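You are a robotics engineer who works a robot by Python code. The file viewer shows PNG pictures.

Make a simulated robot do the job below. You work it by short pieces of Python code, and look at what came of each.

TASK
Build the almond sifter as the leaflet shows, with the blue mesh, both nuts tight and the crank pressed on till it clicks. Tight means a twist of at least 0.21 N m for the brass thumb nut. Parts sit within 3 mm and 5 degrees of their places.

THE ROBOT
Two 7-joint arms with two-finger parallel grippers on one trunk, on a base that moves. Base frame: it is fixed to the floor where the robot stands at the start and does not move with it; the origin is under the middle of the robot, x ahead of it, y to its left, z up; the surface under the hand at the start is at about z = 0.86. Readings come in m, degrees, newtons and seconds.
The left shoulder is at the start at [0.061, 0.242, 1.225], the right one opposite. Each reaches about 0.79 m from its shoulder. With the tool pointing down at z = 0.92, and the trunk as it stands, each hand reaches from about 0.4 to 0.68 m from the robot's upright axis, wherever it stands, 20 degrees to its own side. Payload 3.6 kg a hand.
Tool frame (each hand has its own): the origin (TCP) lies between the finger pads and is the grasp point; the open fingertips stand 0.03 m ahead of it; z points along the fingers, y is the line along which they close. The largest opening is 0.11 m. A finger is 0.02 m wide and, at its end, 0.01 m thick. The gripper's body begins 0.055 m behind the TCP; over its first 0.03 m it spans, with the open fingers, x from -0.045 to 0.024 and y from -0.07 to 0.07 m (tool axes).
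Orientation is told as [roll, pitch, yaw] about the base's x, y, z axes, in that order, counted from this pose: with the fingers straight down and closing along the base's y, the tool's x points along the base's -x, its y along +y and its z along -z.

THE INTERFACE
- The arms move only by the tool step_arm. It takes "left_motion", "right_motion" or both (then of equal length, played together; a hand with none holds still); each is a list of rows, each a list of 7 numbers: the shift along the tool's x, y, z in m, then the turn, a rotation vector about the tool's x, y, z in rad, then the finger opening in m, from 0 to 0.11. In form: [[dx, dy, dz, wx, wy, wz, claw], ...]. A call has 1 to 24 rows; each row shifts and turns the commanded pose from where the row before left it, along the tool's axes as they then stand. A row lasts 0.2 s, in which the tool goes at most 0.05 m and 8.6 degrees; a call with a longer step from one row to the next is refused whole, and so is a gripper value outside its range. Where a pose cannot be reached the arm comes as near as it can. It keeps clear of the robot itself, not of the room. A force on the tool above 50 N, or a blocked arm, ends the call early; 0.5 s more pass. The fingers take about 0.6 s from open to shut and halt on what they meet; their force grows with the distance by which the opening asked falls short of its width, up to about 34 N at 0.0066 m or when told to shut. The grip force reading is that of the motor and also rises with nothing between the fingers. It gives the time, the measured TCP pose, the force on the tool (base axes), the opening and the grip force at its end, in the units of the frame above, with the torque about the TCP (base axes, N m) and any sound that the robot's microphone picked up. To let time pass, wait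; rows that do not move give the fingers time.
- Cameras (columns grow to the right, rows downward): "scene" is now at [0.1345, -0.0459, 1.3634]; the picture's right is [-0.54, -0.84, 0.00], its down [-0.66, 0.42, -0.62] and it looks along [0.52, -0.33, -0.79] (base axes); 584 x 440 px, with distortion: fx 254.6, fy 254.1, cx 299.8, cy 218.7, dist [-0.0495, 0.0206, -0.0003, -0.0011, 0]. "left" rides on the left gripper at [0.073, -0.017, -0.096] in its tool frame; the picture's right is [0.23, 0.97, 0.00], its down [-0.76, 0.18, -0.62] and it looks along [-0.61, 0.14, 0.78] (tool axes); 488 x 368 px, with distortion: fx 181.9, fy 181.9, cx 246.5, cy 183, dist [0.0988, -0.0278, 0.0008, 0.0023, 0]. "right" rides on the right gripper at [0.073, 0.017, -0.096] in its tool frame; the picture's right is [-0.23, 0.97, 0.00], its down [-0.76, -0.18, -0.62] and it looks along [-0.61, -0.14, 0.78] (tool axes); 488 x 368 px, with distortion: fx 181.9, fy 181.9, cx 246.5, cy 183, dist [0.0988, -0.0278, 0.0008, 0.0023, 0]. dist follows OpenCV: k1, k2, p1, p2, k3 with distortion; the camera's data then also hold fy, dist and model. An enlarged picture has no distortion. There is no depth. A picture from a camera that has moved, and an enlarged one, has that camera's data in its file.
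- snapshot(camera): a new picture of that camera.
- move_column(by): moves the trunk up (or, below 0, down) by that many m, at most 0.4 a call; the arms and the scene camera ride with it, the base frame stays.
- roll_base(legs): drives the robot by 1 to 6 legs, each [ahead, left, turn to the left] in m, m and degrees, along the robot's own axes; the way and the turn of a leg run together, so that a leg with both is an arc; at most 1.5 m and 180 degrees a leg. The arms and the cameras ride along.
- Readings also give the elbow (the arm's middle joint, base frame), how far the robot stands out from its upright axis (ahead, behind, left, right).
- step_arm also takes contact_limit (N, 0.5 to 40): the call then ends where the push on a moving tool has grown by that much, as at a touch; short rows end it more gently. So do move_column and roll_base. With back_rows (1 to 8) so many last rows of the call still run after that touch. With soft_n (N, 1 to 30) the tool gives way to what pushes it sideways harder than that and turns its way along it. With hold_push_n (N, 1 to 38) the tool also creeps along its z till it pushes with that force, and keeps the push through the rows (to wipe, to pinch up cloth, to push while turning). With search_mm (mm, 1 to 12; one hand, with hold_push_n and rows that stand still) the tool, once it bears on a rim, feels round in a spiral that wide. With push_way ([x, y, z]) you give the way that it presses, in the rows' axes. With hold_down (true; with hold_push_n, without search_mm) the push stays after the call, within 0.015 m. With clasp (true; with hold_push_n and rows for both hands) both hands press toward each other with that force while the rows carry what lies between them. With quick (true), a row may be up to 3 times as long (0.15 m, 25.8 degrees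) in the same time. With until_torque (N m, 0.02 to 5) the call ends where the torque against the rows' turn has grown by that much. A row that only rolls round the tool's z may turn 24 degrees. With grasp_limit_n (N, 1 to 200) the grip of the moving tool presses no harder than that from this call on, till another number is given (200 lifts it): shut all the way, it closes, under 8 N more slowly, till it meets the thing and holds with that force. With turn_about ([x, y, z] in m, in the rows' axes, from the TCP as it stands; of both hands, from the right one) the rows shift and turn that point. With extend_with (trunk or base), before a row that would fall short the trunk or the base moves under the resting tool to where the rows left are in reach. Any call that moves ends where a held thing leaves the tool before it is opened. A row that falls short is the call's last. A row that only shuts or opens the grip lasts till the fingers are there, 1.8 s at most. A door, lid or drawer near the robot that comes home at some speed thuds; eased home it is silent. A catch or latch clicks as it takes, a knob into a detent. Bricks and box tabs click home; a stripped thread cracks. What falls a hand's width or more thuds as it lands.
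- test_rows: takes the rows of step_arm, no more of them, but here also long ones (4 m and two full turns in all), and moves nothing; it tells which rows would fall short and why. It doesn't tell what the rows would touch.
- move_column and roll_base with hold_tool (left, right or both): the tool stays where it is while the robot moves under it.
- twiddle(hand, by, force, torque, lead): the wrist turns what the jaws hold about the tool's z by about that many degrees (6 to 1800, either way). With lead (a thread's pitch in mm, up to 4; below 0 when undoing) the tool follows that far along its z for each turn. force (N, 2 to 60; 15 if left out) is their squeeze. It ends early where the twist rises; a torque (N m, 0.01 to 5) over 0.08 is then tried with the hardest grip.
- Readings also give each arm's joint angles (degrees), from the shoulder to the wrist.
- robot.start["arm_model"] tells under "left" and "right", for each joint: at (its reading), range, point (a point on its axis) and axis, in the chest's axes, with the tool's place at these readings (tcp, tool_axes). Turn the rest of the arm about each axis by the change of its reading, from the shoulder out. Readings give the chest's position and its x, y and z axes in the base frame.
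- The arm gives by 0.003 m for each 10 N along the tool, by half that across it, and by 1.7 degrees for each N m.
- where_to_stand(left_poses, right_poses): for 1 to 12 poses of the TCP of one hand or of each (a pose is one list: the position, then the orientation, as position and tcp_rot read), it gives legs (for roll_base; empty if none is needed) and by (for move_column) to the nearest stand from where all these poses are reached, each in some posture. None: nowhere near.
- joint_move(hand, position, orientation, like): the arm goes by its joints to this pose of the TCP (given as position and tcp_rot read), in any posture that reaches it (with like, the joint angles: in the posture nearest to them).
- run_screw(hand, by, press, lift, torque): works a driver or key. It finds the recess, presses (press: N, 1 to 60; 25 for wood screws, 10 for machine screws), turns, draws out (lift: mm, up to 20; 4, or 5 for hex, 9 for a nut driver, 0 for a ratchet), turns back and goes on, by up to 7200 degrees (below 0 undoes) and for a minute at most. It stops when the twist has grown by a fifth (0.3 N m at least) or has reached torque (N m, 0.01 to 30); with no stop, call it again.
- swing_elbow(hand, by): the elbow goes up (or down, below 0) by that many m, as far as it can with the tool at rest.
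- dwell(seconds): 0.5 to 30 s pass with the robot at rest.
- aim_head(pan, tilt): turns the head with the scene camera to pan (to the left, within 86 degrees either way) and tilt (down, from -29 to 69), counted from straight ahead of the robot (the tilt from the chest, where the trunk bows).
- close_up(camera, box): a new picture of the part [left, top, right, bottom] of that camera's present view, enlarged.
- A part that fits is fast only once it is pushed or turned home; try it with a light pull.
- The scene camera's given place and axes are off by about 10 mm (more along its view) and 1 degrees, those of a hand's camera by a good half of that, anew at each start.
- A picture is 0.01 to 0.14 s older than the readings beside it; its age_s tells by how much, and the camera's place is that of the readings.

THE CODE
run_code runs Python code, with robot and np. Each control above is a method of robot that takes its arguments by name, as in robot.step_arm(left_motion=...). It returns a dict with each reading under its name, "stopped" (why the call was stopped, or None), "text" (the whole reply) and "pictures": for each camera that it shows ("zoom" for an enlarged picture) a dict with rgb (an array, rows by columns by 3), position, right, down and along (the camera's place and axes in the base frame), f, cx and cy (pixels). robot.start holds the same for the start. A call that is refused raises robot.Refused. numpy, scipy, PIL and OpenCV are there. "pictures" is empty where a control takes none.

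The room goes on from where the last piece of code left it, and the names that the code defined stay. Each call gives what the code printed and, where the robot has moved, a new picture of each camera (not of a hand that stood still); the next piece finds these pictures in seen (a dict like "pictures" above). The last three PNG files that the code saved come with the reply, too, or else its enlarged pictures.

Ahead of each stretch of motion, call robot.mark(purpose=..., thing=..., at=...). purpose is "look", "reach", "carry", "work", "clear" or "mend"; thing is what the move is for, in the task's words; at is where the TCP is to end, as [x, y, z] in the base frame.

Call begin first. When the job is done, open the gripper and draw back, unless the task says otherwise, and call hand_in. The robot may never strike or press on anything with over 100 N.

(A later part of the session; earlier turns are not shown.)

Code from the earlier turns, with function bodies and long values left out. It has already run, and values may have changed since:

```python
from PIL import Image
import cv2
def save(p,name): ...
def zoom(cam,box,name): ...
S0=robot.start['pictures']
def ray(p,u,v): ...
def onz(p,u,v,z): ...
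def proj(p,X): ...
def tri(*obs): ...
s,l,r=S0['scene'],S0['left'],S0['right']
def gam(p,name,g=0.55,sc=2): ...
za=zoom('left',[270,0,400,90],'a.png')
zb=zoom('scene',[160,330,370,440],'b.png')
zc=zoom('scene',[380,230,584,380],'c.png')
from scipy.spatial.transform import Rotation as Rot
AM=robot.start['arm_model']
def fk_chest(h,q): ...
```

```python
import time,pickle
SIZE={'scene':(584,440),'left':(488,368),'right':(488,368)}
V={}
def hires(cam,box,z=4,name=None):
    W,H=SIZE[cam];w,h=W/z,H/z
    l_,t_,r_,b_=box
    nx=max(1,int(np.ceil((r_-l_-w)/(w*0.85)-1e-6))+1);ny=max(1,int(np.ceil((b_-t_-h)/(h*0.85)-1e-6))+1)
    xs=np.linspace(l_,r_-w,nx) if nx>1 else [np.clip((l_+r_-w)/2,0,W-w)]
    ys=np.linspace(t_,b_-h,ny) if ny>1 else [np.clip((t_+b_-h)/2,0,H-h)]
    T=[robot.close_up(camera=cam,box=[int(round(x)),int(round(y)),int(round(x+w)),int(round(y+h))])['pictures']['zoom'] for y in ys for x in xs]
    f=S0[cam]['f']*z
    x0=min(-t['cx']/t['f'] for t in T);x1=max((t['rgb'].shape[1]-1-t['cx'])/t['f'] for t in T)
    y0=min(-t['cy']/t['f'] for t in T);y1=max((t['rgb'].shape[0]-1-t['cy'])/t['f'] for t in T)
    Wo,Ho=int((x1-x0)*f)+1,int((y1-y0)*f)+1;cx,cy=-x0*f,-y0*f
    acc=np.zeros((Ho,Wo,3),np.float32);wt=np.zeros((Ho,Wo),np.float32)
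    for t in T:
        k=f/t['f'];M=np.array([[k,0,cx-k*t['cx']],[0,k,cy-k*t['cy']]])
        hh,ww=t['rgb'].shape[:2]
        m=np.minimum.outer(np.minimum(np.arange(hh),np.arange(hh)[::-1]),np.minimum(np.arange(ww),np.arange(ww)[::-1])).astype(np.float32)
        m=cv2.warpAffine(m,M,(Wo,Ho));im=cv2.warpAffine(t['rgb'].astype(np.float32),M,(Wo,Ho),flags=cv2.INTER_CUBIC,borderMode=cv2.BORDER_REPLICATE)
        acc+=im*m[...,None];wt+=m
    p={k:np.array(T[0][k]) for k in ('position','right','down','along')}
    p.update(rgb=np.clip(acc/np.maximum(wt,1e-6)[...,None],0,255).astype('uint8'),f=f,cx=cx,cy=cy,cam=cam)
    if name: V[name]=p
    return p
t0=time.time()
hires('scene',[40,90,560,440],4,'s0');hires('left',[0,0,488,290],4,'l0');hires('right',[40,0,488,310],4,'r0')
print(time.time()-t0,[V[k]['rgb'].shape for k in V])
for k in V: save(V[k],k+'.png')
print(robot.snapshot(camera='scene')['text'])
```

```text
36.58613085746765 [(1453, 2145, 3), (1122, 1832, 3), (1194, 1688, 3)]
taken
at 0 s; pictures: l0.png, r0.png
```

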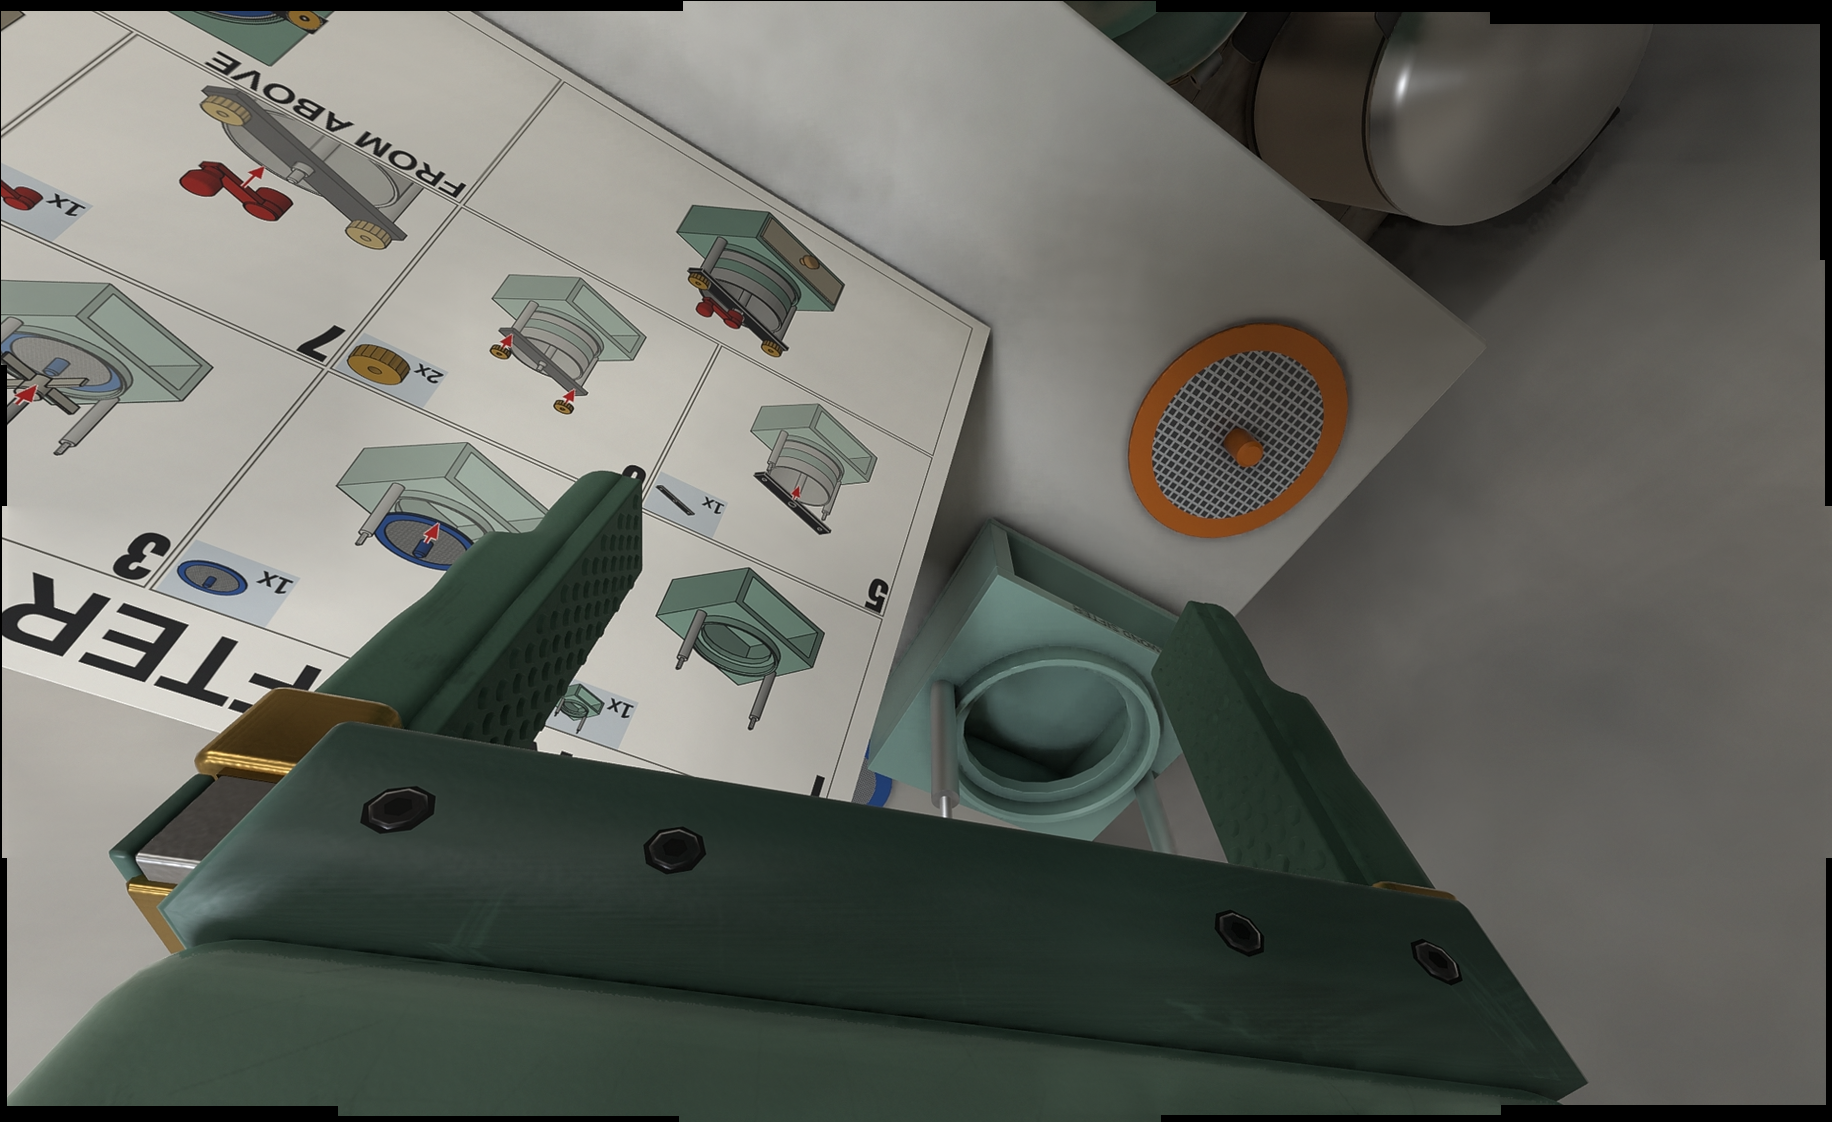

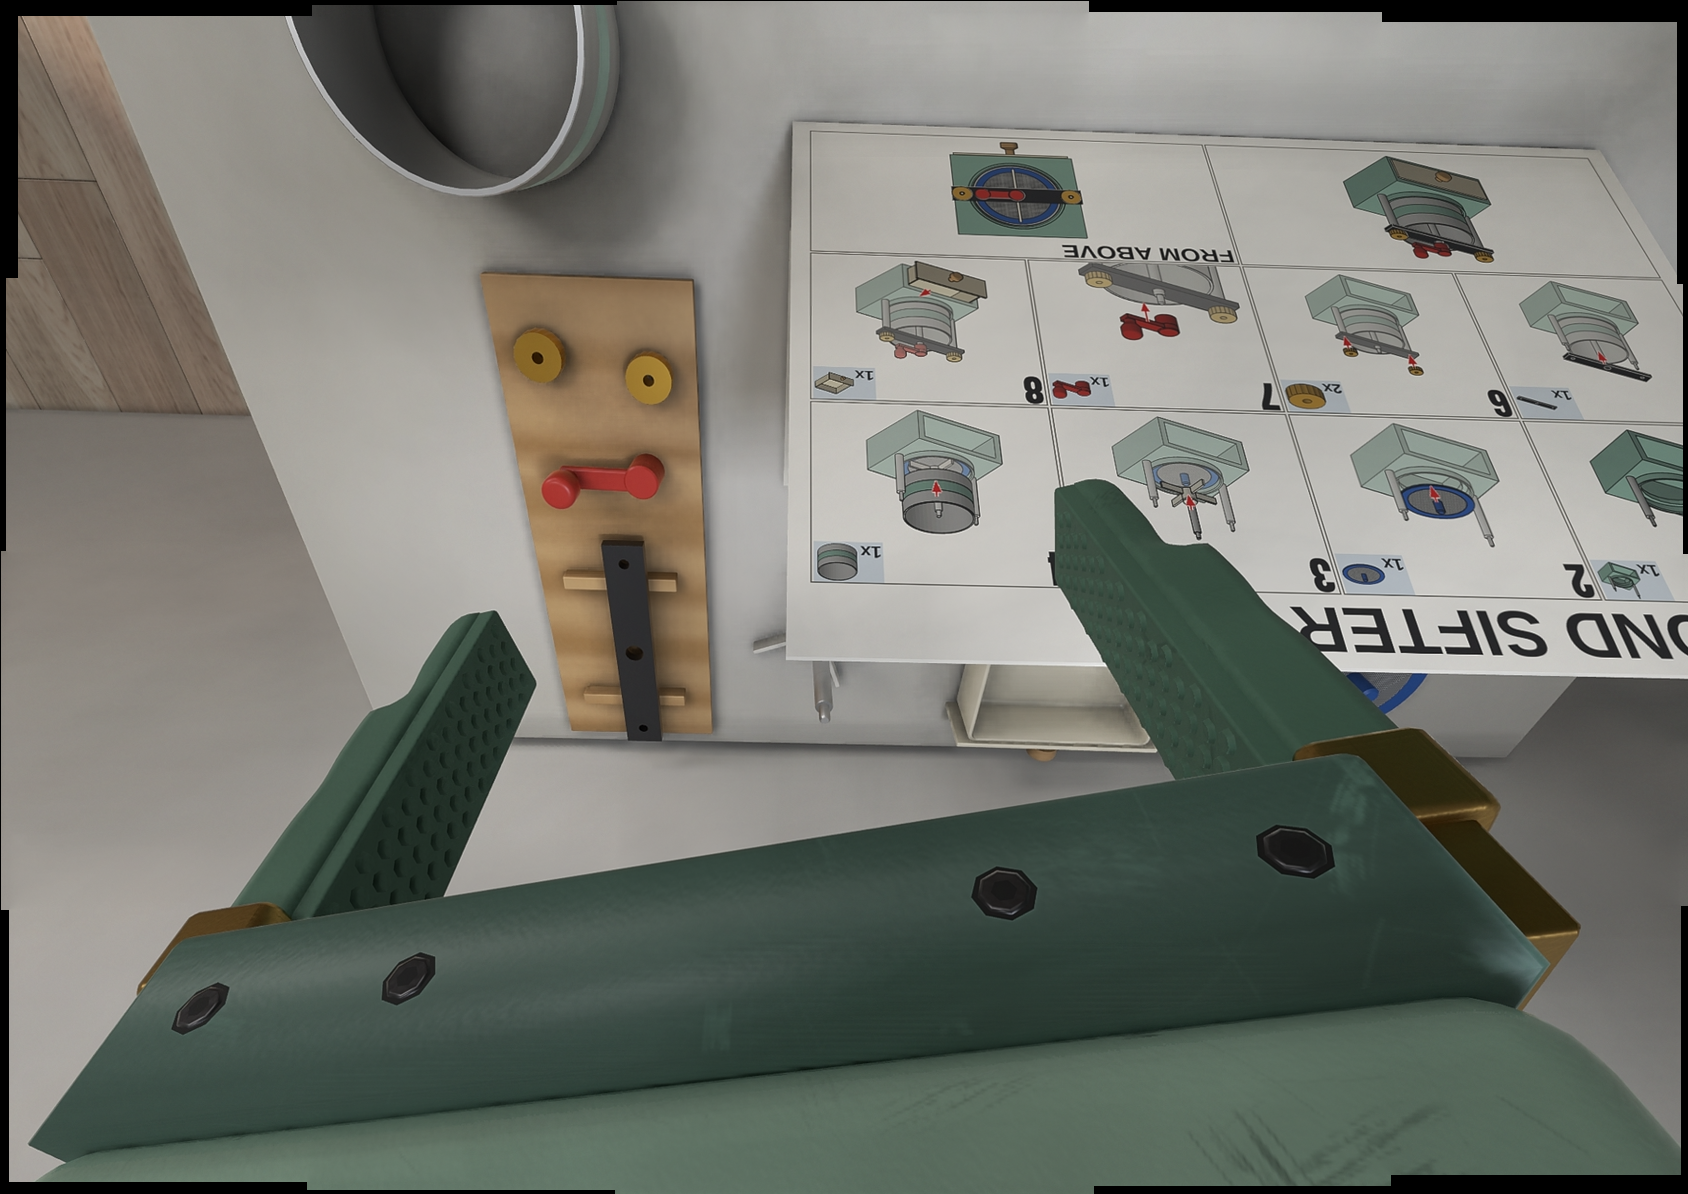

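View /workdir/runs/start0/s0.png

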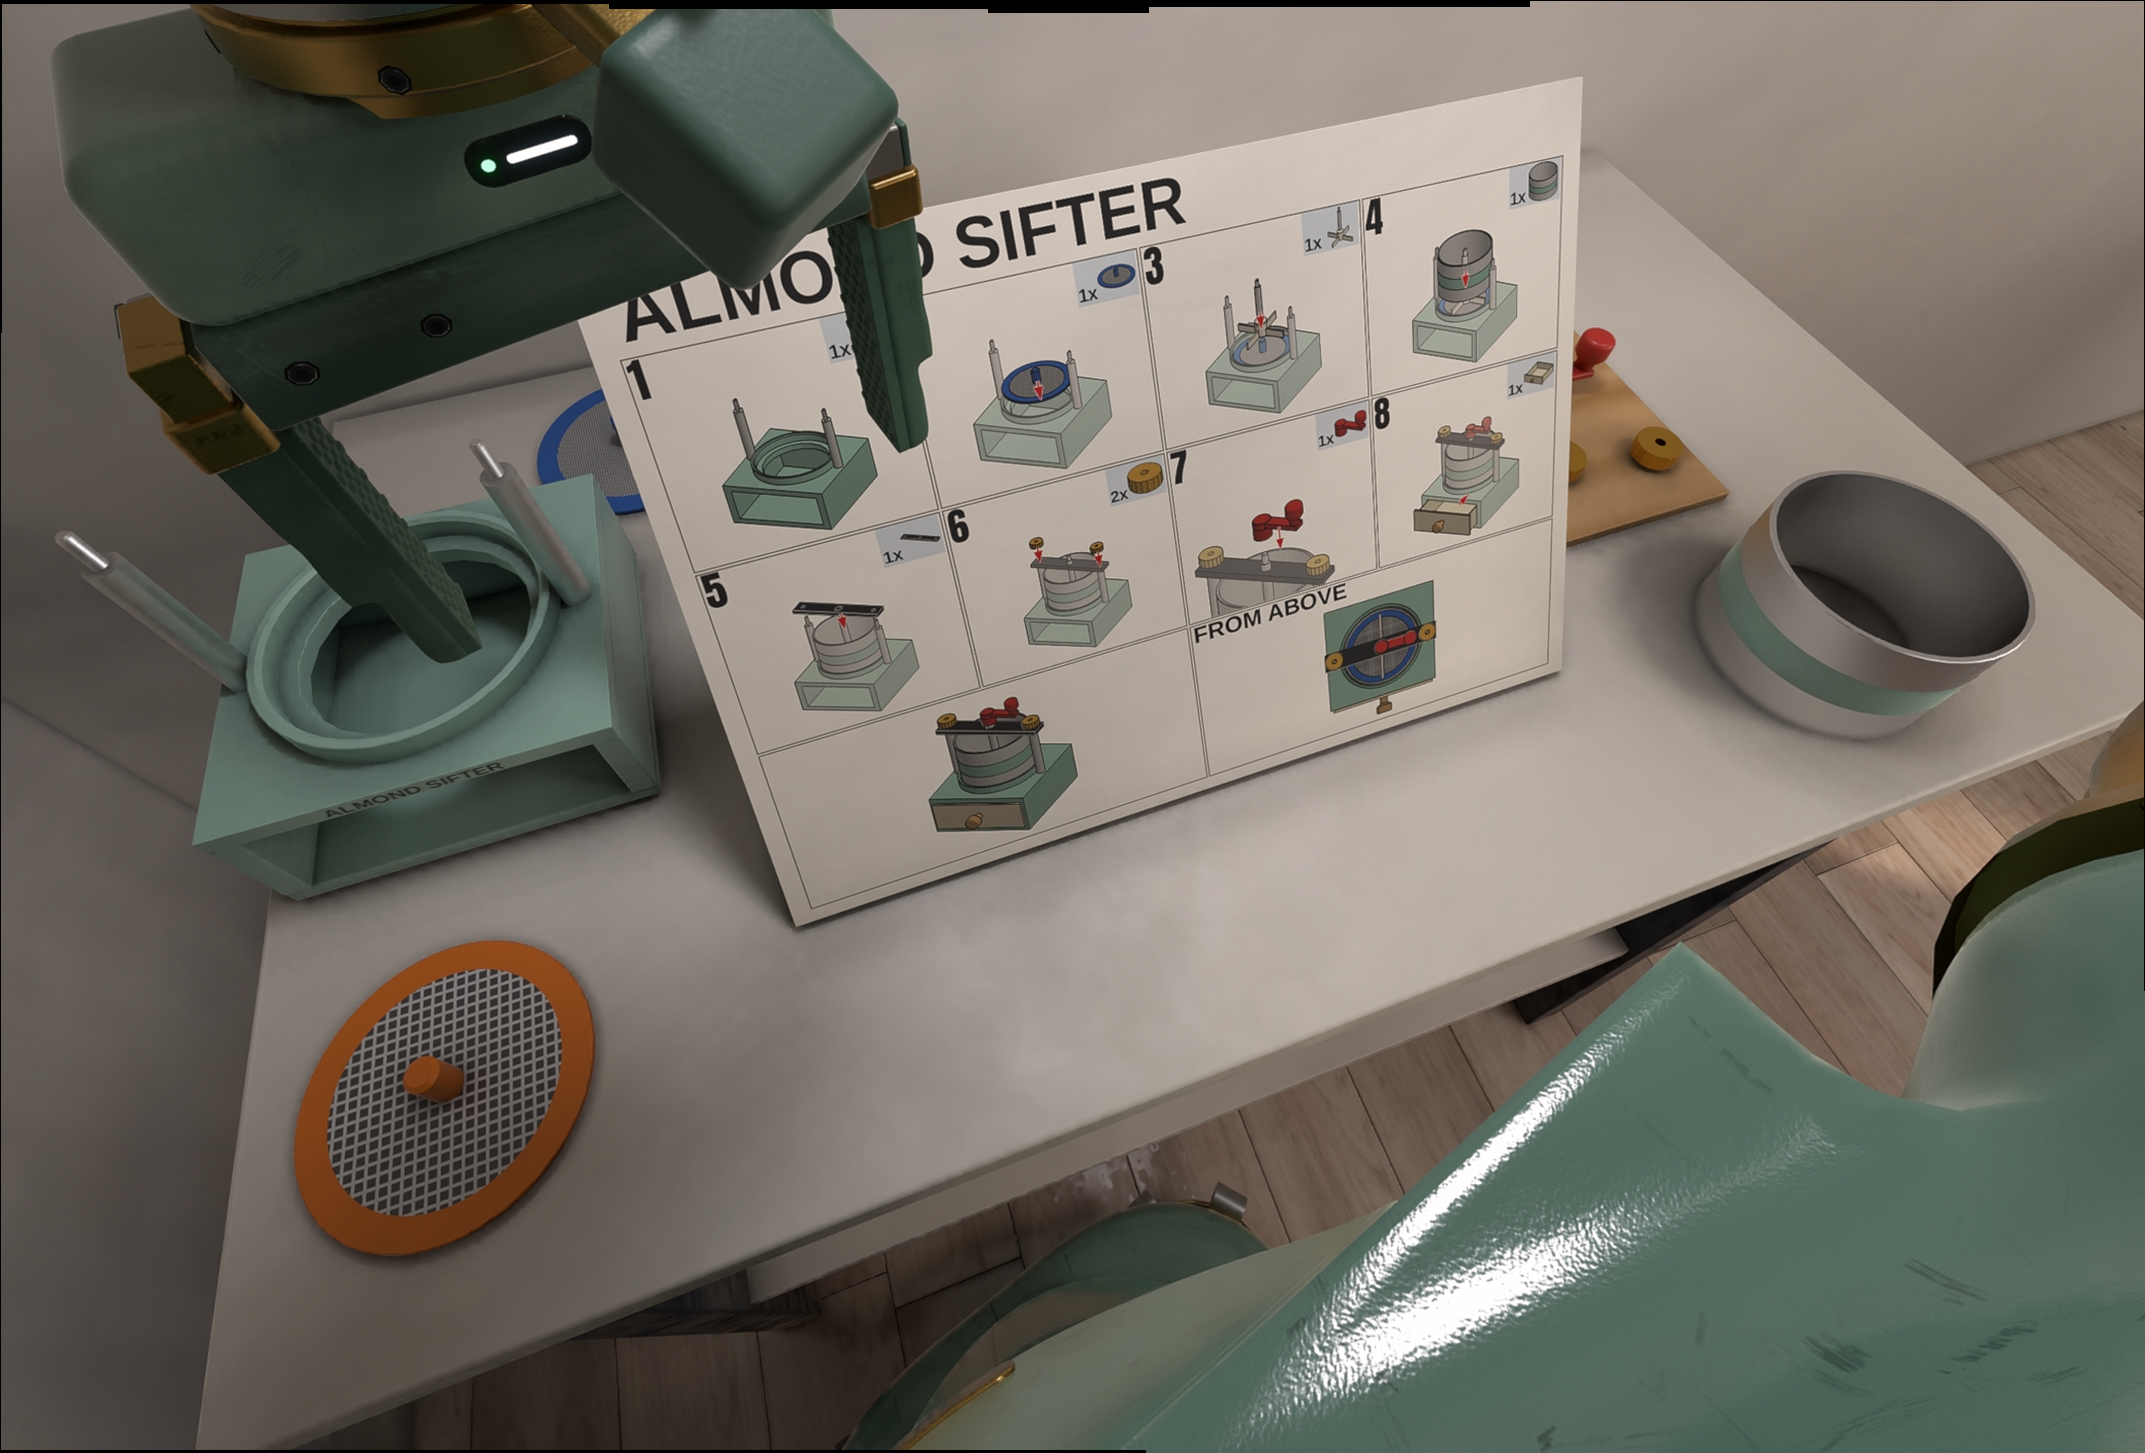

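```python
from scipy.optimize import least_squares
from scipy.sparse import lil_matrix
R0=np.diag([-1.,1,-1])
def rpy2R(rpy): return Rot.from_euler('xyz',rpy,degrees=True).as_matrix()@R0
def R2rpy(R): return Rot.from_matrix(R@R0).as_euler('xyz',degrees=True)
def orth(M):
    U,_,Vt=np.linalg.svd(M);return U@Vt
def camR(p): return orth(np.stack([p['right'],p['down'],p['along']],1))
MNT={}
for h,sg in (('left',-1),('right',1)):
    rt=np.array([-sg*0.2269,0.9739,0]);al=np.array([-0.6079,-sg*0.1419,0.78125])
    MNT[h]=(np.array([0.073,sg*0.017,-0.096]),orth(np.stack([rt,np.cross(al,rt),al],1)))
def toolpose(p,h=None):
    t,R=MNT[h or p['cam']];Rt=camR(p)@R.T;return np.array(p['position'])-Rt@t,Rt
CAL={c:np.zeros(6) for c in SIZE};DV={}
def cpose(p,e,dv=None):
    R=camR(p);o=np.array(p['position'])+R@e[:3];R=R@Rot.from_rotvec(e[3:]).as_matrix()
    if dv is not None: o=o+dv[:3];R=Rot.from_rotvec(dv[3:]).as_matrix()@R
    return o,R
def C(n):
    p=V[n];o,R=cpose(p,CAL[p['cam']],DV.get(n));q=dict(p);q.update(position=o,right=R[:,0],down=R[:,1],along=R[:,2]);return q
OBS={
'BL':dict(s0=(796,926),l0=(991,329),r0=(1598,150)),'iBL':dict(s0=(811,908),l0=(972,328),r0=(1589,158)),
'BR':dict(s0=(1561,671),r0=(793,122)),'iBR':dict(s0=(1548,663),r0=(810,131)),'TR':dict(s0=(1582,77),r0=(786,659)),'iTR':dict(s0=(1563,156),r0=(811,582)),
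'c2r0':dict(s0=(1208,775),l0=(562,81),r0=(1204,145)),'c2r1':dict(s0=(1189,626),l0=(460,205),r0=(1241,266)),'c2r2':dict(s0=(1166,450),l0=(327,367),r0=(1287,414)),'c2r3':dict(s0=(1138,248),l0=(150,588),r0=(1341,593)),
'c0r1':dict(s0=(759,755),l0=(932,456),r0=(1659,278)),'c0r2':dict(s0=(696,573),l0=(882,616)),'c1r1':dict(s0=(981,687),l0=(720,345),r0=(1453,273)),'c3r1':dict(s0=(1378,568),l0=(135,33),r0=(1027,259)),'c3r2':dict(s0=(1371,398),r0=(1050,407)),
'hTFR':dict(s0=(611,727),l0=(999,573)),'hBFR':dict(s0=(659,793),l0=(992,518)),'hTBR':dict(s0=(591,474),l0=(869,769)),'hoTR':dict(s0=(592,744),l0=(1016,573)),
'trayFR':dict(s0=(1727,493),r0=(481,274)),'nutR':dict(s0=(1660,442),r0=(538,358)),'opeg':dict(s0=(421,1078),l0=(1249,454))}
# tool points: (view, view that gives the tool pose, function of gripper params, uv, sigma)
G0=np.array([0.024,0.02,0.04,-0.06,0.01,0.055,0.03]);GS=np.array([0.003,.02,.02,.01,0.002,0.0004,0.001])
scr=lambda k,s:(lambda g:np.array([g[0],s*g[k],g[3]]))
tip=lambda sx,sy,w=0.1098:(lambda g:np.array([sx*g[4],sy*(g[5]+(w-0.1098)/2),g[6]]))
TOBS=[('l0','l0',scr(2,-1),(398,808),2),('l0','l0',scr(1,-1),(674,850),2),('l0','l0',scr(1,1),(1239,932),2),('l0','l0',scr(2,1),(1437,962),2),
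('r0','r0',scr(2,-1),(200,1008),2),('r0','r0',scr(1,-1),(408,978),2),('r0','r0',scr(1,1),(1004,893),2),('r0','r0',scr(2,1),(1295,851),2),
('s0','l0',scr(2,1),(302,372),2),('s0','l0',scr(1,1),(436,325),2),
('l0','l0',tip(1,-1),(641,478),3),('l0','l0',tip(-1,-1),(641,570),3),('l0','l0',tip(1,1),(1187,601),3),('l0','l0',tip(-1,1),(1152,672),3),
('r0','r0',tip(1,-1),(496,612),3),('r0','r0',tip(-1,-1),(536,684),3),('r0','r0',tip(1,1),(1056,489),3),('r0','r0',tip(-1,1),(1056,582),3),
('s0','l0',tip(-1,1),(481,648),3),('s0','l0',tip(1,-1),(898,451),3)]
CONS=[lambda P:(P['BL'][2]-P['BR'][2])/0.0003,lambda P:(P['hTFR'][2]-P['hTBR'][2])/0.0005,lambda P:(P['hTFR'][0]-P['hBFR'][0])/0.0005,lambda P:(P['hTFR'][1]-P['hBFR'][1])/0.0005]
PT={};G=G0.copy()
def pj(p,o,R,X):
    c=R.T@(X-o);return np.array([p['f']*c[0]/c[2]+p['cx'],p['f']*c[1]/c[2]+p['cy']])
def ba(sv=(0.0003,0.0005),verbose=True,thr=2.5):
    global G
    cams=list(SIZE);names=[n for n in OBS if len(OBS[n])>1]
    views=sorted({v for n in names for v in OBS[n]}|{t[0] for t in TOBS})
    X0=[tri(*[(C(v),*uv) for v,uv in OBS[n].items()])[0] for n in names]
    x0=np.concatenate([np.concatenate([CAL[c] for c in cams]),G,np.zeros(6*len(views)),np.ravel(X0)])
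    nG=len(G);iv=18+nG;ip=iv+6*len(views)
    TP={t[1]:toolpose(V[t[1]]) for t in TOBS}
    def res(x,lab=False):
        cal={c:x[6*i:6*i+6] for i,c in enumerate(cams)};g=x[18:iv];dv={v:x[iv+6*i:iv+6*i+6] for i,v in enumerate(views)}
        P={n:x[ip+3*i:ip+3*i+3] for i,n in enumerate(names)}
        ps={v:cpose(V[v],cal[V[v]['cam']],dv[v]) for v in views};r=[];L=[]
        for n in names:
            for v,uv in OBS[n].items(): r.append(pj(V[v],*ps[v],P[n])-uv);L.append((n,v))
        p0={}
        for v,tv,fn,uv,sg in TOBS:
            t,R=TP[tv]
            if v==tv and v not in p0: p0[v]=cpose(V[v],cal[V[v]['cam']])
            r.append((pj(V[v],*(p0[v] if v==tv else ps[v]),t+R@fn(g))-uv)/sg);L.append((v,uv))
        if lab: return list(zip(L,r)),cal,g,dv,P
        for c in cams:
            k=1 if c=='scene' else 0.55
            r.append(cal[c]/(k*np.array([.006,.006,.01,.012,.012,.012])))
        r.append((g-G0)/GS)
        for v in views: r.append(dv[v]/np.repeat(sv,3))
        r.append([c(P) for c in CONS])
        return np.concatenate(r)
    so=least_squares(res,x0,x_scale=0.001,loss='soft_l1',f_scale=2,max_nfev=40)
    rr,cal,G,dv,P=res(so.x,True);CAL.update(cal);DV.update(dv);PT.update(P)
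    sd=np.sqrt(np.diag(np.linalg.inv(so.jac.T@so.jac)))
    if verbose:
        print('rms',np.sqrt(np.mean([a@a for _,a in rr])),[(l_,a.round(1)) for l_,a in rr if np.linalg.norm(a)>thr])
        for i,c in enumerate(cams): print(c,(cal[c][:3]*1000).round(1),np.degrees(cal[c][3:]).round(2),'+-',(sd[6*i:6*i+3]*1000).round(1),np.degrees(sd[6*i+3:6*i+6]).round(2))
        print('G',G)
ba()
for n in PT: print(n,PT[n])
```

```text
rms 2.3606377684163316 [(('s0', (481, 648)), array([ -6.4, -18.6]))]
scene [-5.6 -4.2 22.3] [-0.39  0.75  1.02] +- [1.  1.3 1.4] [0.23 0.15 0.11]
left [ 1.3  3.3 -3.7] [-0.11  0.29 -0.27] +- [0.3 0.8 1.3] [0.23 0.14 0.09]
right [ 2.5  0.7 -0. ] [0.   0.17 0.26] +- [0.3 0.8 1.3] [0.22 0.11 0.08]
G [ 0.0236  0.025   0.0456 -0.0627  0.0094  0.0553  0.0303]
BL [ 0.3442 -0.0271  0.8656]
iBL [ 0.3448 -0.037   0.8734]
BR [ 0.2375 -0.4305  0.8656]
iBR [ 0.2431 -0.4231  0.8723]
TR [ 0.3812 -0.4691  1.1245]
iTR [ 0.3679 -0.4563  1.0982]
c2r0 [ 0.2942 -0.2298  0.8732]
c2r1 [ 0.3354 -0.241   0.9478]
c2r2 [ 0.3771 -0.252   1.0236]
c2r3 [ 0.4191 -0.263   1.0979]
c0r1 [ 0.3862 -0.0481  0.9473]
c0r2 [ 0.4256 -0.0592  1.0265]
c1r1 [ 0.3614 -0.144   0.948 ]
c3r1 [ 0.3101 -0.3376  0.9484]
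c3r2 [ 0.3516 -0.3488  1.0234]
hTFR [0.4418 0.0016 0.9368]
hBFR [0.4417 0.0021 0.8678]
hTBR [ 0.5963 -0.0389  0.9368]
hoTR [0.443  0.012  0.9302]
trayFR [ 0.2631 -0.6157  0.8673]
nutR [ 0.3079 -0.5976  0.8846]
opeg [0.3686 0.1265 0.8794]
at 0 s; pictures: none, as the robot has not moved
```

```python
TOBS=[t for t in TOBS if t[3]!=(481,648)]
ba()
A=np.radians(-14.75);EU=np.array([np.cos(A),np.sin(A),0]);EV=np.array([-np.sin(A),np.cos(A),0]);EZ=np.array([0,0,1.])
def uvz(X): X=np.asarray(X);return np.stack([X@EU,X@EV,X[...,2]],-1)
def xyz(u,v,z): return u*EU+v*EV+z*EZ
for n in ['BL','BR','TR','hTFR','hBFR','hTBR','hoTR','trayFR','nutR','opeg']: print(n,uvz(PT[n]))
s,l,r=C('s0'),C('l0'),C('r0');zt=PT['hTFR'][2]
for n,uv in dict(TFL=(192,844),TBL=(246,556),postL=(236,677),postR=(574,588)).items(): print(n,uvz(onz(s,*uv,zt)))
for n,uv in dict(BFL=(300,898),tabL=(268,925),tabL2=(200,1440),tabBL=(333,420),tabBR=(1592,148),tabF=(400,1382),tabF2=(2100,720),blueL=(538,462),blueF=(635,515),blueB=(600,389),bpeg=(615,437)).items(): print(n,uvz(onz(s,*uv,0.863)))
print('postR top',uvz(tri((s,497,477),(l,945,800))[0]))
for n,(uv,z) in dict(bpeg=((1368,692),0.885),rotortop=((824,717),0.98),blade=((755,646),0.87),drFL=((957,744),0.915),drFL0=((948,704),0.863),knob=((1042,753),0.89),bar0=((623,565),0.89),bar1=((634,652),0.89),bar2=((643,728),0.89),hub=((644,479),0.89),ck=((559,490),0.91),nutL=((648,380),0.884),tabB=((800,742),0.863),tabB2=((1500,757),0.863)).items(): print(n,uvz(onz(r,*uv,z)))
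def circ(P):
    P=np.array(P);M=np.c_[2*P[:,:2],np.ones(len(P))];c=np.linalg.lstsq(M,(P[:,:2]**2).sum(1),rcond=None)[0];R_=np.sqrt(c[2]+c[0]**2+c[1]**2);return c[:2],R_,np.std(np.linalg.norm(P[:,:2]-c[:2],axis=1))
for z in (0.92,0.93,0.94):
    print('hop',z,circ([uvz(onz(s,*uv,z)) for uv in [(1770,520),(1850,471),(1960,495),(2035,600),(1960,663),(1850,633)]]),circ([uvz(onz(r,*uv,z)) for uv in [(287,20),(350,128),(480,196),(560,150),(584,40)]]))
print('orange',circ([uvz(onz(s,*uv,0.866)) for uv in [(294,1140),(390,1254),(594,1045),(497,940),(340,1027),(540,1176)]]))
print('wall',uvz(onz(r,10,407,0)),uvz(onz(r,248,415,0)))
```

```text
rms 0.5164373495034656 []
scene [-5.5 -4.  22.9] [-0.42  0.74  0.98] +- [1.  1.3 1.4] [0.23 0.15 0.11]
left [ 1.3  3.2 -3. ] [-0.07  0.28 -0.29] +- [0.3 0.8 1.2] [0.23 0.14 0.09]
right [2.5 0.5 0.6] [0.01 0.18 0.23] +- [0.3 0.8 1.2] [0.22 0.11 0.08]
G [ 0.0236  0.0249  0.0453 -0.0622  0.0095  0.0551  0.0302]
BL [0.3397 0.0613 0.8649]
BR [ 0.3394 -0.3561  0.8649]
TR [ 0.4884 -0.3566  1.1238]
hTFR [0.427  0.1141 0.9355]
hBFR [0.4268 0.1145 0.8664]
hTBR [0.5868 0.1143 0.9355]
hoTR [0.4255 0.1244 0.929 ]
trayFR [ 0.4115 -0.5286  0.8666]
nutR [ 0.4503 -0.4997  0.8839]
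opeg [0.3242 0.2163 0.878 ]
TFL [0.4286 0.2821 0.9355]
TBL [0.5864 0.2819 0.9355]
postL [0.5106 0.2764 0.9355]
postR [0.5117 0.1262 0.9355]
BFL [0.4299 0.2807 0.863 ]
tabL [0.4211 0.2934 0.863 ]
tabL2 [0.231  0.2933 0.863 ]
tabBL [0.7668 0.2947 0.863 ]
tabBR [ 0.7669 -0.6943  0.863 ]
tabF [0.2248 0.2266 0.863 ]
tabF2 [ 0.2214 -0.6085  0.863 ]
blueL [0.6833 0.1674 0.863 ]
blueF [0.6182 0.1123 0.863 ]
blueB [0.7394 0.126  0.863 ]
bpeg [0.6899 0.1194 0.863 ]
postR top [0.5149 0.1286 1.0165]
bpeg [0.6794 0.1091 0.885 ]
rotortop [ 0.6356 -0.3279  0.98  ]
blade [ 0.6574 -0.3751  0.87  ]
drFL [ 0.715  -0.2166  0.915 ]
drFL0 [ 0.717  -0.2141  0.863 ]
knob [ 0.7459 -0.1353  0.89  ]
bar0 [ 0.5791 -0.4644  0.89  ]
bar1 [ 0.6513 -0.4644  0.89  ]
bar2 [ 0.726  -0.4649  0.89  ]
hub [ 0.5182 -0.4444  0.89  ]
ck [ 0.5183 -0.4928  0.91  ]
nutL [ 0.4605 -0.4375  0.884 ]
tabB [ 0.7625 -0.3361  0.863 ]
tabB2 [0.7661 0.2894 0.863 ]
hop 0.92 (array([ 0.3179, -0.5258]), np.float64(0.06408308897620381), np.float64(0.003083501162600887)) (array([ 0.3093, -0.5068]), np.float64(0.06152336754134535), np.float64(0.0003874470981639284))
hop 0.93 (array([ 0.3142, -0.5137]), np.float64(0.06258548834666633), np.float64(0.0030114407585836384)) (array([ 0.31  , -0.5033]), np.float64(0.06004140732767338), np.float64(0.00037811436480867907))
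hop 0.94 (array([ 0.3105, -0.5017]), np.float64(0.061087887717130855), np.float64(0.002939380354566447)) (array([ 0.3107, -0.4998]), np.float64(0.05855944711399566), np.float64(0.0003687816314534144))
orange (array([0.3223, 0.2112]), np.float64(0.059259151604974136), np.float64(0.0002938479011909301))
wall [ 0.7753 -1.7178  0.    ] [ 0.7783 -1.3045  0.    ]
at 0 s; pictures: none, as the robot has not moved
```

```python
LAST=dict(robot.start)
def upd(a):
    for k,v in a.items():
        if k!='pictures': LAST[k]=v
    return a
def TR_(yaw=0,pitch=0,roll=0):
    # tool orientation with roll/pitch/yaw counted in the table's axes
    return Rot.from_euler('z',A).as_matrix()@rpy2R([roll,pitch,yaw])
def trpy(R): return R2rpy(Rot.from_euler('z',-A).as_matrix()@R)
def pose(h):
    p=dict(robot.snapshot(camera=h)['pictures'][h]);p['cam']=h;return toolpose(p)
def show(a,hs=('left','right')):
    print('t',a['t'],'stopped',a['stopped'],[ln for ln in a['text'].split('\n') if not ln.startswith(('left_','right_','t:','trunk','robot x','stands','chest','head'))])
    for h in hs:
        t,R=pose(h)
        print(h,'read',uvz(np.array(a[h+'_position'])),trpy(rpy2R(a[h+'_tcp_rot'])).round(1),'| cam',uvz(t),trpy(R).round(2),'F',uvz(np.array(a[h+'_ft_force'])).round(1),'T',uvz(np.array(a[h+'_ft_torque'])).round(2),'w',a[h+'_grip_width'],a[h+'_finger_force'],'elbow',uvz(np.array(a[h+'_elbow'])).round(3),'q',a[h+'_joint angles'])
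robot.mark(purpose='reach',thing='blue mesh',at=list(xyz(0.679,0.109,0.90)))
a=upd(robot.roll_base(legs=[[0.018,-0.088,-33]]));print(a['text'])
a=upd(robot.aim_head(pan=42,tilt=36));show(a)
```

```text
t: 2.1
left_position: [0.2471, -0.3263, 1.1739]
left_tcp_rot: [0.0, 0.1, -33.2]
left_ft_force: [0.0, 0.9, -0.4]
left_ft_torque: [-0.04, 0.01, -0.02]
left_grip_width: 0.1098
left_finger_force: 0.0
left_joint angles: [126.6, 2.8, -93.9, 98.4, 150.9, -101.1, 124.3]
left_elbow: [0.3927, -0.0799, 1.3797]
right_position: [0.0013, -0.6374, 1.2399]
right_tcp_rot: [-0.1, -0.2, -33.1]
right_ft_force: [0.5, 0.1, 0.5]
right_ft_torque: [-0.02, 0.02, 0.0]
right_grip_width: 0.1098
right_finger_force: 0.0
right_joint angles: [26.6, 131.4, -11.4, 111.9, 163.9, -105.5, 42.4]
right_elbow: [-0.2566, -0.5009, 1.4246]
trunk travel left (down, up): [-0.341, 0.422]
robot x, y, heading: [-0.0065, -0.0876, -32.9]
stands out: [0.414, 0.31, 0.302, 0.55]
chest position: [0.027, -0.1108, 1.2271]
chest axes: [[0.8318, -0.5432, -0.1137], [0.5467, 0.8373, -0.0005], [0.0955, -0.0618, 0.9935]]
head pan, tilt: [-32.6, 51.8]
t 4.0 stopped None []
left read [ 0.322  -0.253   1.1737] [  0.1   0.1 -18.4] | cam [ 0.3226 -0.2534  1.1728] [ -0.02   0.05 -18.29] F [-1.   0.7 -0.1] T [-0.03 -0.02 -0.03] w 0.1098 0.0 elbow [0.401 0.023 1.379] q [126.6, 2.8, -93.9, 98.4, 150.8, -101.1, 124.3]
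right read [ 0.1633 -0.6166  1.2387] [ -0.1   0.1 -18.3] | cam [ 0.1618 -0.6164  1.2384] [  0.02   0.16 -18.36] F [ 0.1  0.5 -0.1] T [-0.02 -0.01 -0.02] w 0.1098 0.1 elbow [-0.119 -0.548  1.425] q [26.6, 131.4, -11.4, 111.9, 163.9, -105.5, 42.4]
at 4 s; pictures: scene, right, left
```

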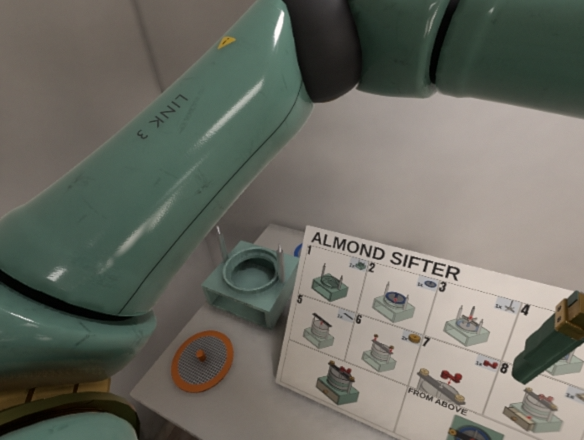

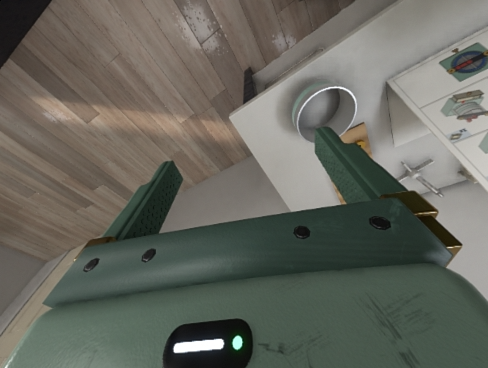

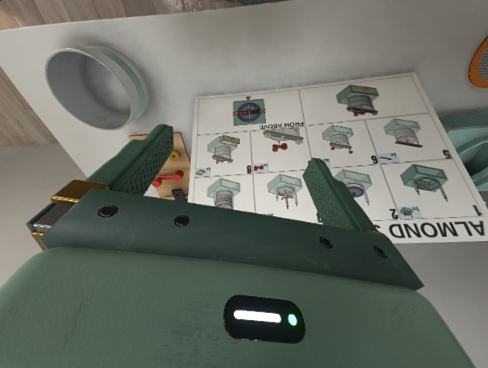

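```python
hires('scene',[130,210,584,440],4,'s1');hires('left',[30,20,488,250],4,'l1');hires('right',[220,20,488,215],5,'r1')
# leaflet template
LO=PT['BL'].copy();LX=PT['BR']-PT['BL'];LW=np.linalg.norm(LX);LX/=LW;LY=PT['TR']-PT['BR'];LY-=LX*(LX@LY);LH=np.linalg.norm(LY);LY/=LH
RES=0.0005
def rect(n):
    p=C(n);cs=np.array([[0,0],[800,0],[800,600],[0,600]],np.float32)
    uv=proj(p,[LO+LX*a*RES+LY*(LH-b*RES) for a,b in cs]).astype(np.float32)
    H=cv2.getPerspectiveTransform(cs,uv)
    g=cv2.cvtColor(p['rgb'],cv2.COLOR_RGB2GRAY)
    return cv2.GaussianBlur(cv2.warpPerspective(g,H,(int(LW/RES),int(LH/RES)),flags=cv2.INTER_LINEAR|cv2.WARP_INVERSE_MAP).astype(np.float32),(0,0),1.0),H
TM,_=rect('s0')
mk=np.zeros(TM.shape,'uint8');mk[30:-30,30:-30]=255;mk[:190,:230]=0
FP=cv2.goodFeaturesToTrack(TM,36,0.02,55,mask=mk,blockSize=15)[:,0].astype(int)
def leaf(n,sr=14,hw=15):
    im,H=rect(n);out=[]
    for i,(x,y) in enumerate(FP):
        m=cv2.matchTemplate(im[y-hw-sr:y+hw+sr+1,x-hw-sr:x+hw+sr+1],TM[y-hw:y+hw+1,x-hw:x+hw+1],cv2.TM_CCOEFF_NORMED)
        _,mx,_,(a,b)=cv2.minMaxLoc(m)
        OBS.get('f%d'%i,{}).pop(n,None)
        if mx<0.93 or min(a,b)==0 or max(a,b)==2*sr: continue
        da=0.5*(m[b,a-1]-m[b,a+1])/(m[b,a-1]-2*m[b,a]+m[b,a+1]);db=0.5*(m[b-1,a]-m[b+1,a])/(m[b-1,a]-2*m[b,a]+m[b+1,a])
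        q=H@np.array([x+a+da-sr,y+b+db-sr,1]);OBS.setdefault('f%d'%i,{})[n]=tuple(q[:2]/q[2]);out.append((a+da-sr,b+db-sr))
    print(n,len(out),np.mean(out,0) if out else None)
for n in V: leaf(n)
t0=time.time();ba();print(time.time()-t0)
for v in DV: print(v,(DV[v][:3]*1000).round(2),np.degrees(DV[v][3:]).round(3))
for k in ('s1','l1','r1'): save(V[k],k+'.png')
```

```text
s0 36 [ 0.0022 -0.0005]
l0 17 [1.2107 0.6077]
r0 31 [-1.3481  1.6866]
s1 29 [-3.5696  0.0069]
l1 26 [4.9996 1.5565]
r1 8 [2.2557 6.6196]
rms 0.42844838862712914 []
scene [-4.6 -5.  21.2] [-0.74  0.66  0.99] +- [0.6 0.8 1. ] [0.08 0.09 0.05]
left [ 0.9  3.7 -3.8] [ 0.17  0.57 -0.13] +- [0.2 0.6 1. ] [0.1  0.08 0.06]
right [ 2.5  0.9 -0.2] [0.12 0.15 0.22] +- [0.2 0.6 1. ] [0.12 0.07 0.05]
G [ 0.0236  0.025   0.0456 -0.0628  0.0096  0.0554  0.0304]
3.261122941970825
l0 [ 0.2  -0.01 -0.01] [-0.007 -0.013  0.005]
r0 [-0.31 -0.49 -0.3 ] [-0.033  0.03   0.011]
s0 [0.02 0.03 0.01] [0.003 0.004 0.005]
l1 [-0.27  0.34  0.06] [ 0.027  0.009 -0.004]
r1 [ 0.42 -0.01  0.29] [ 0.006 -0.05  -0.013]
s1 [ 0.02 -0.02 -0.  ] [ 0.002 -0.004 -0.006]
at 4 s; pictures: s1.png, l1.png, r1.png
```

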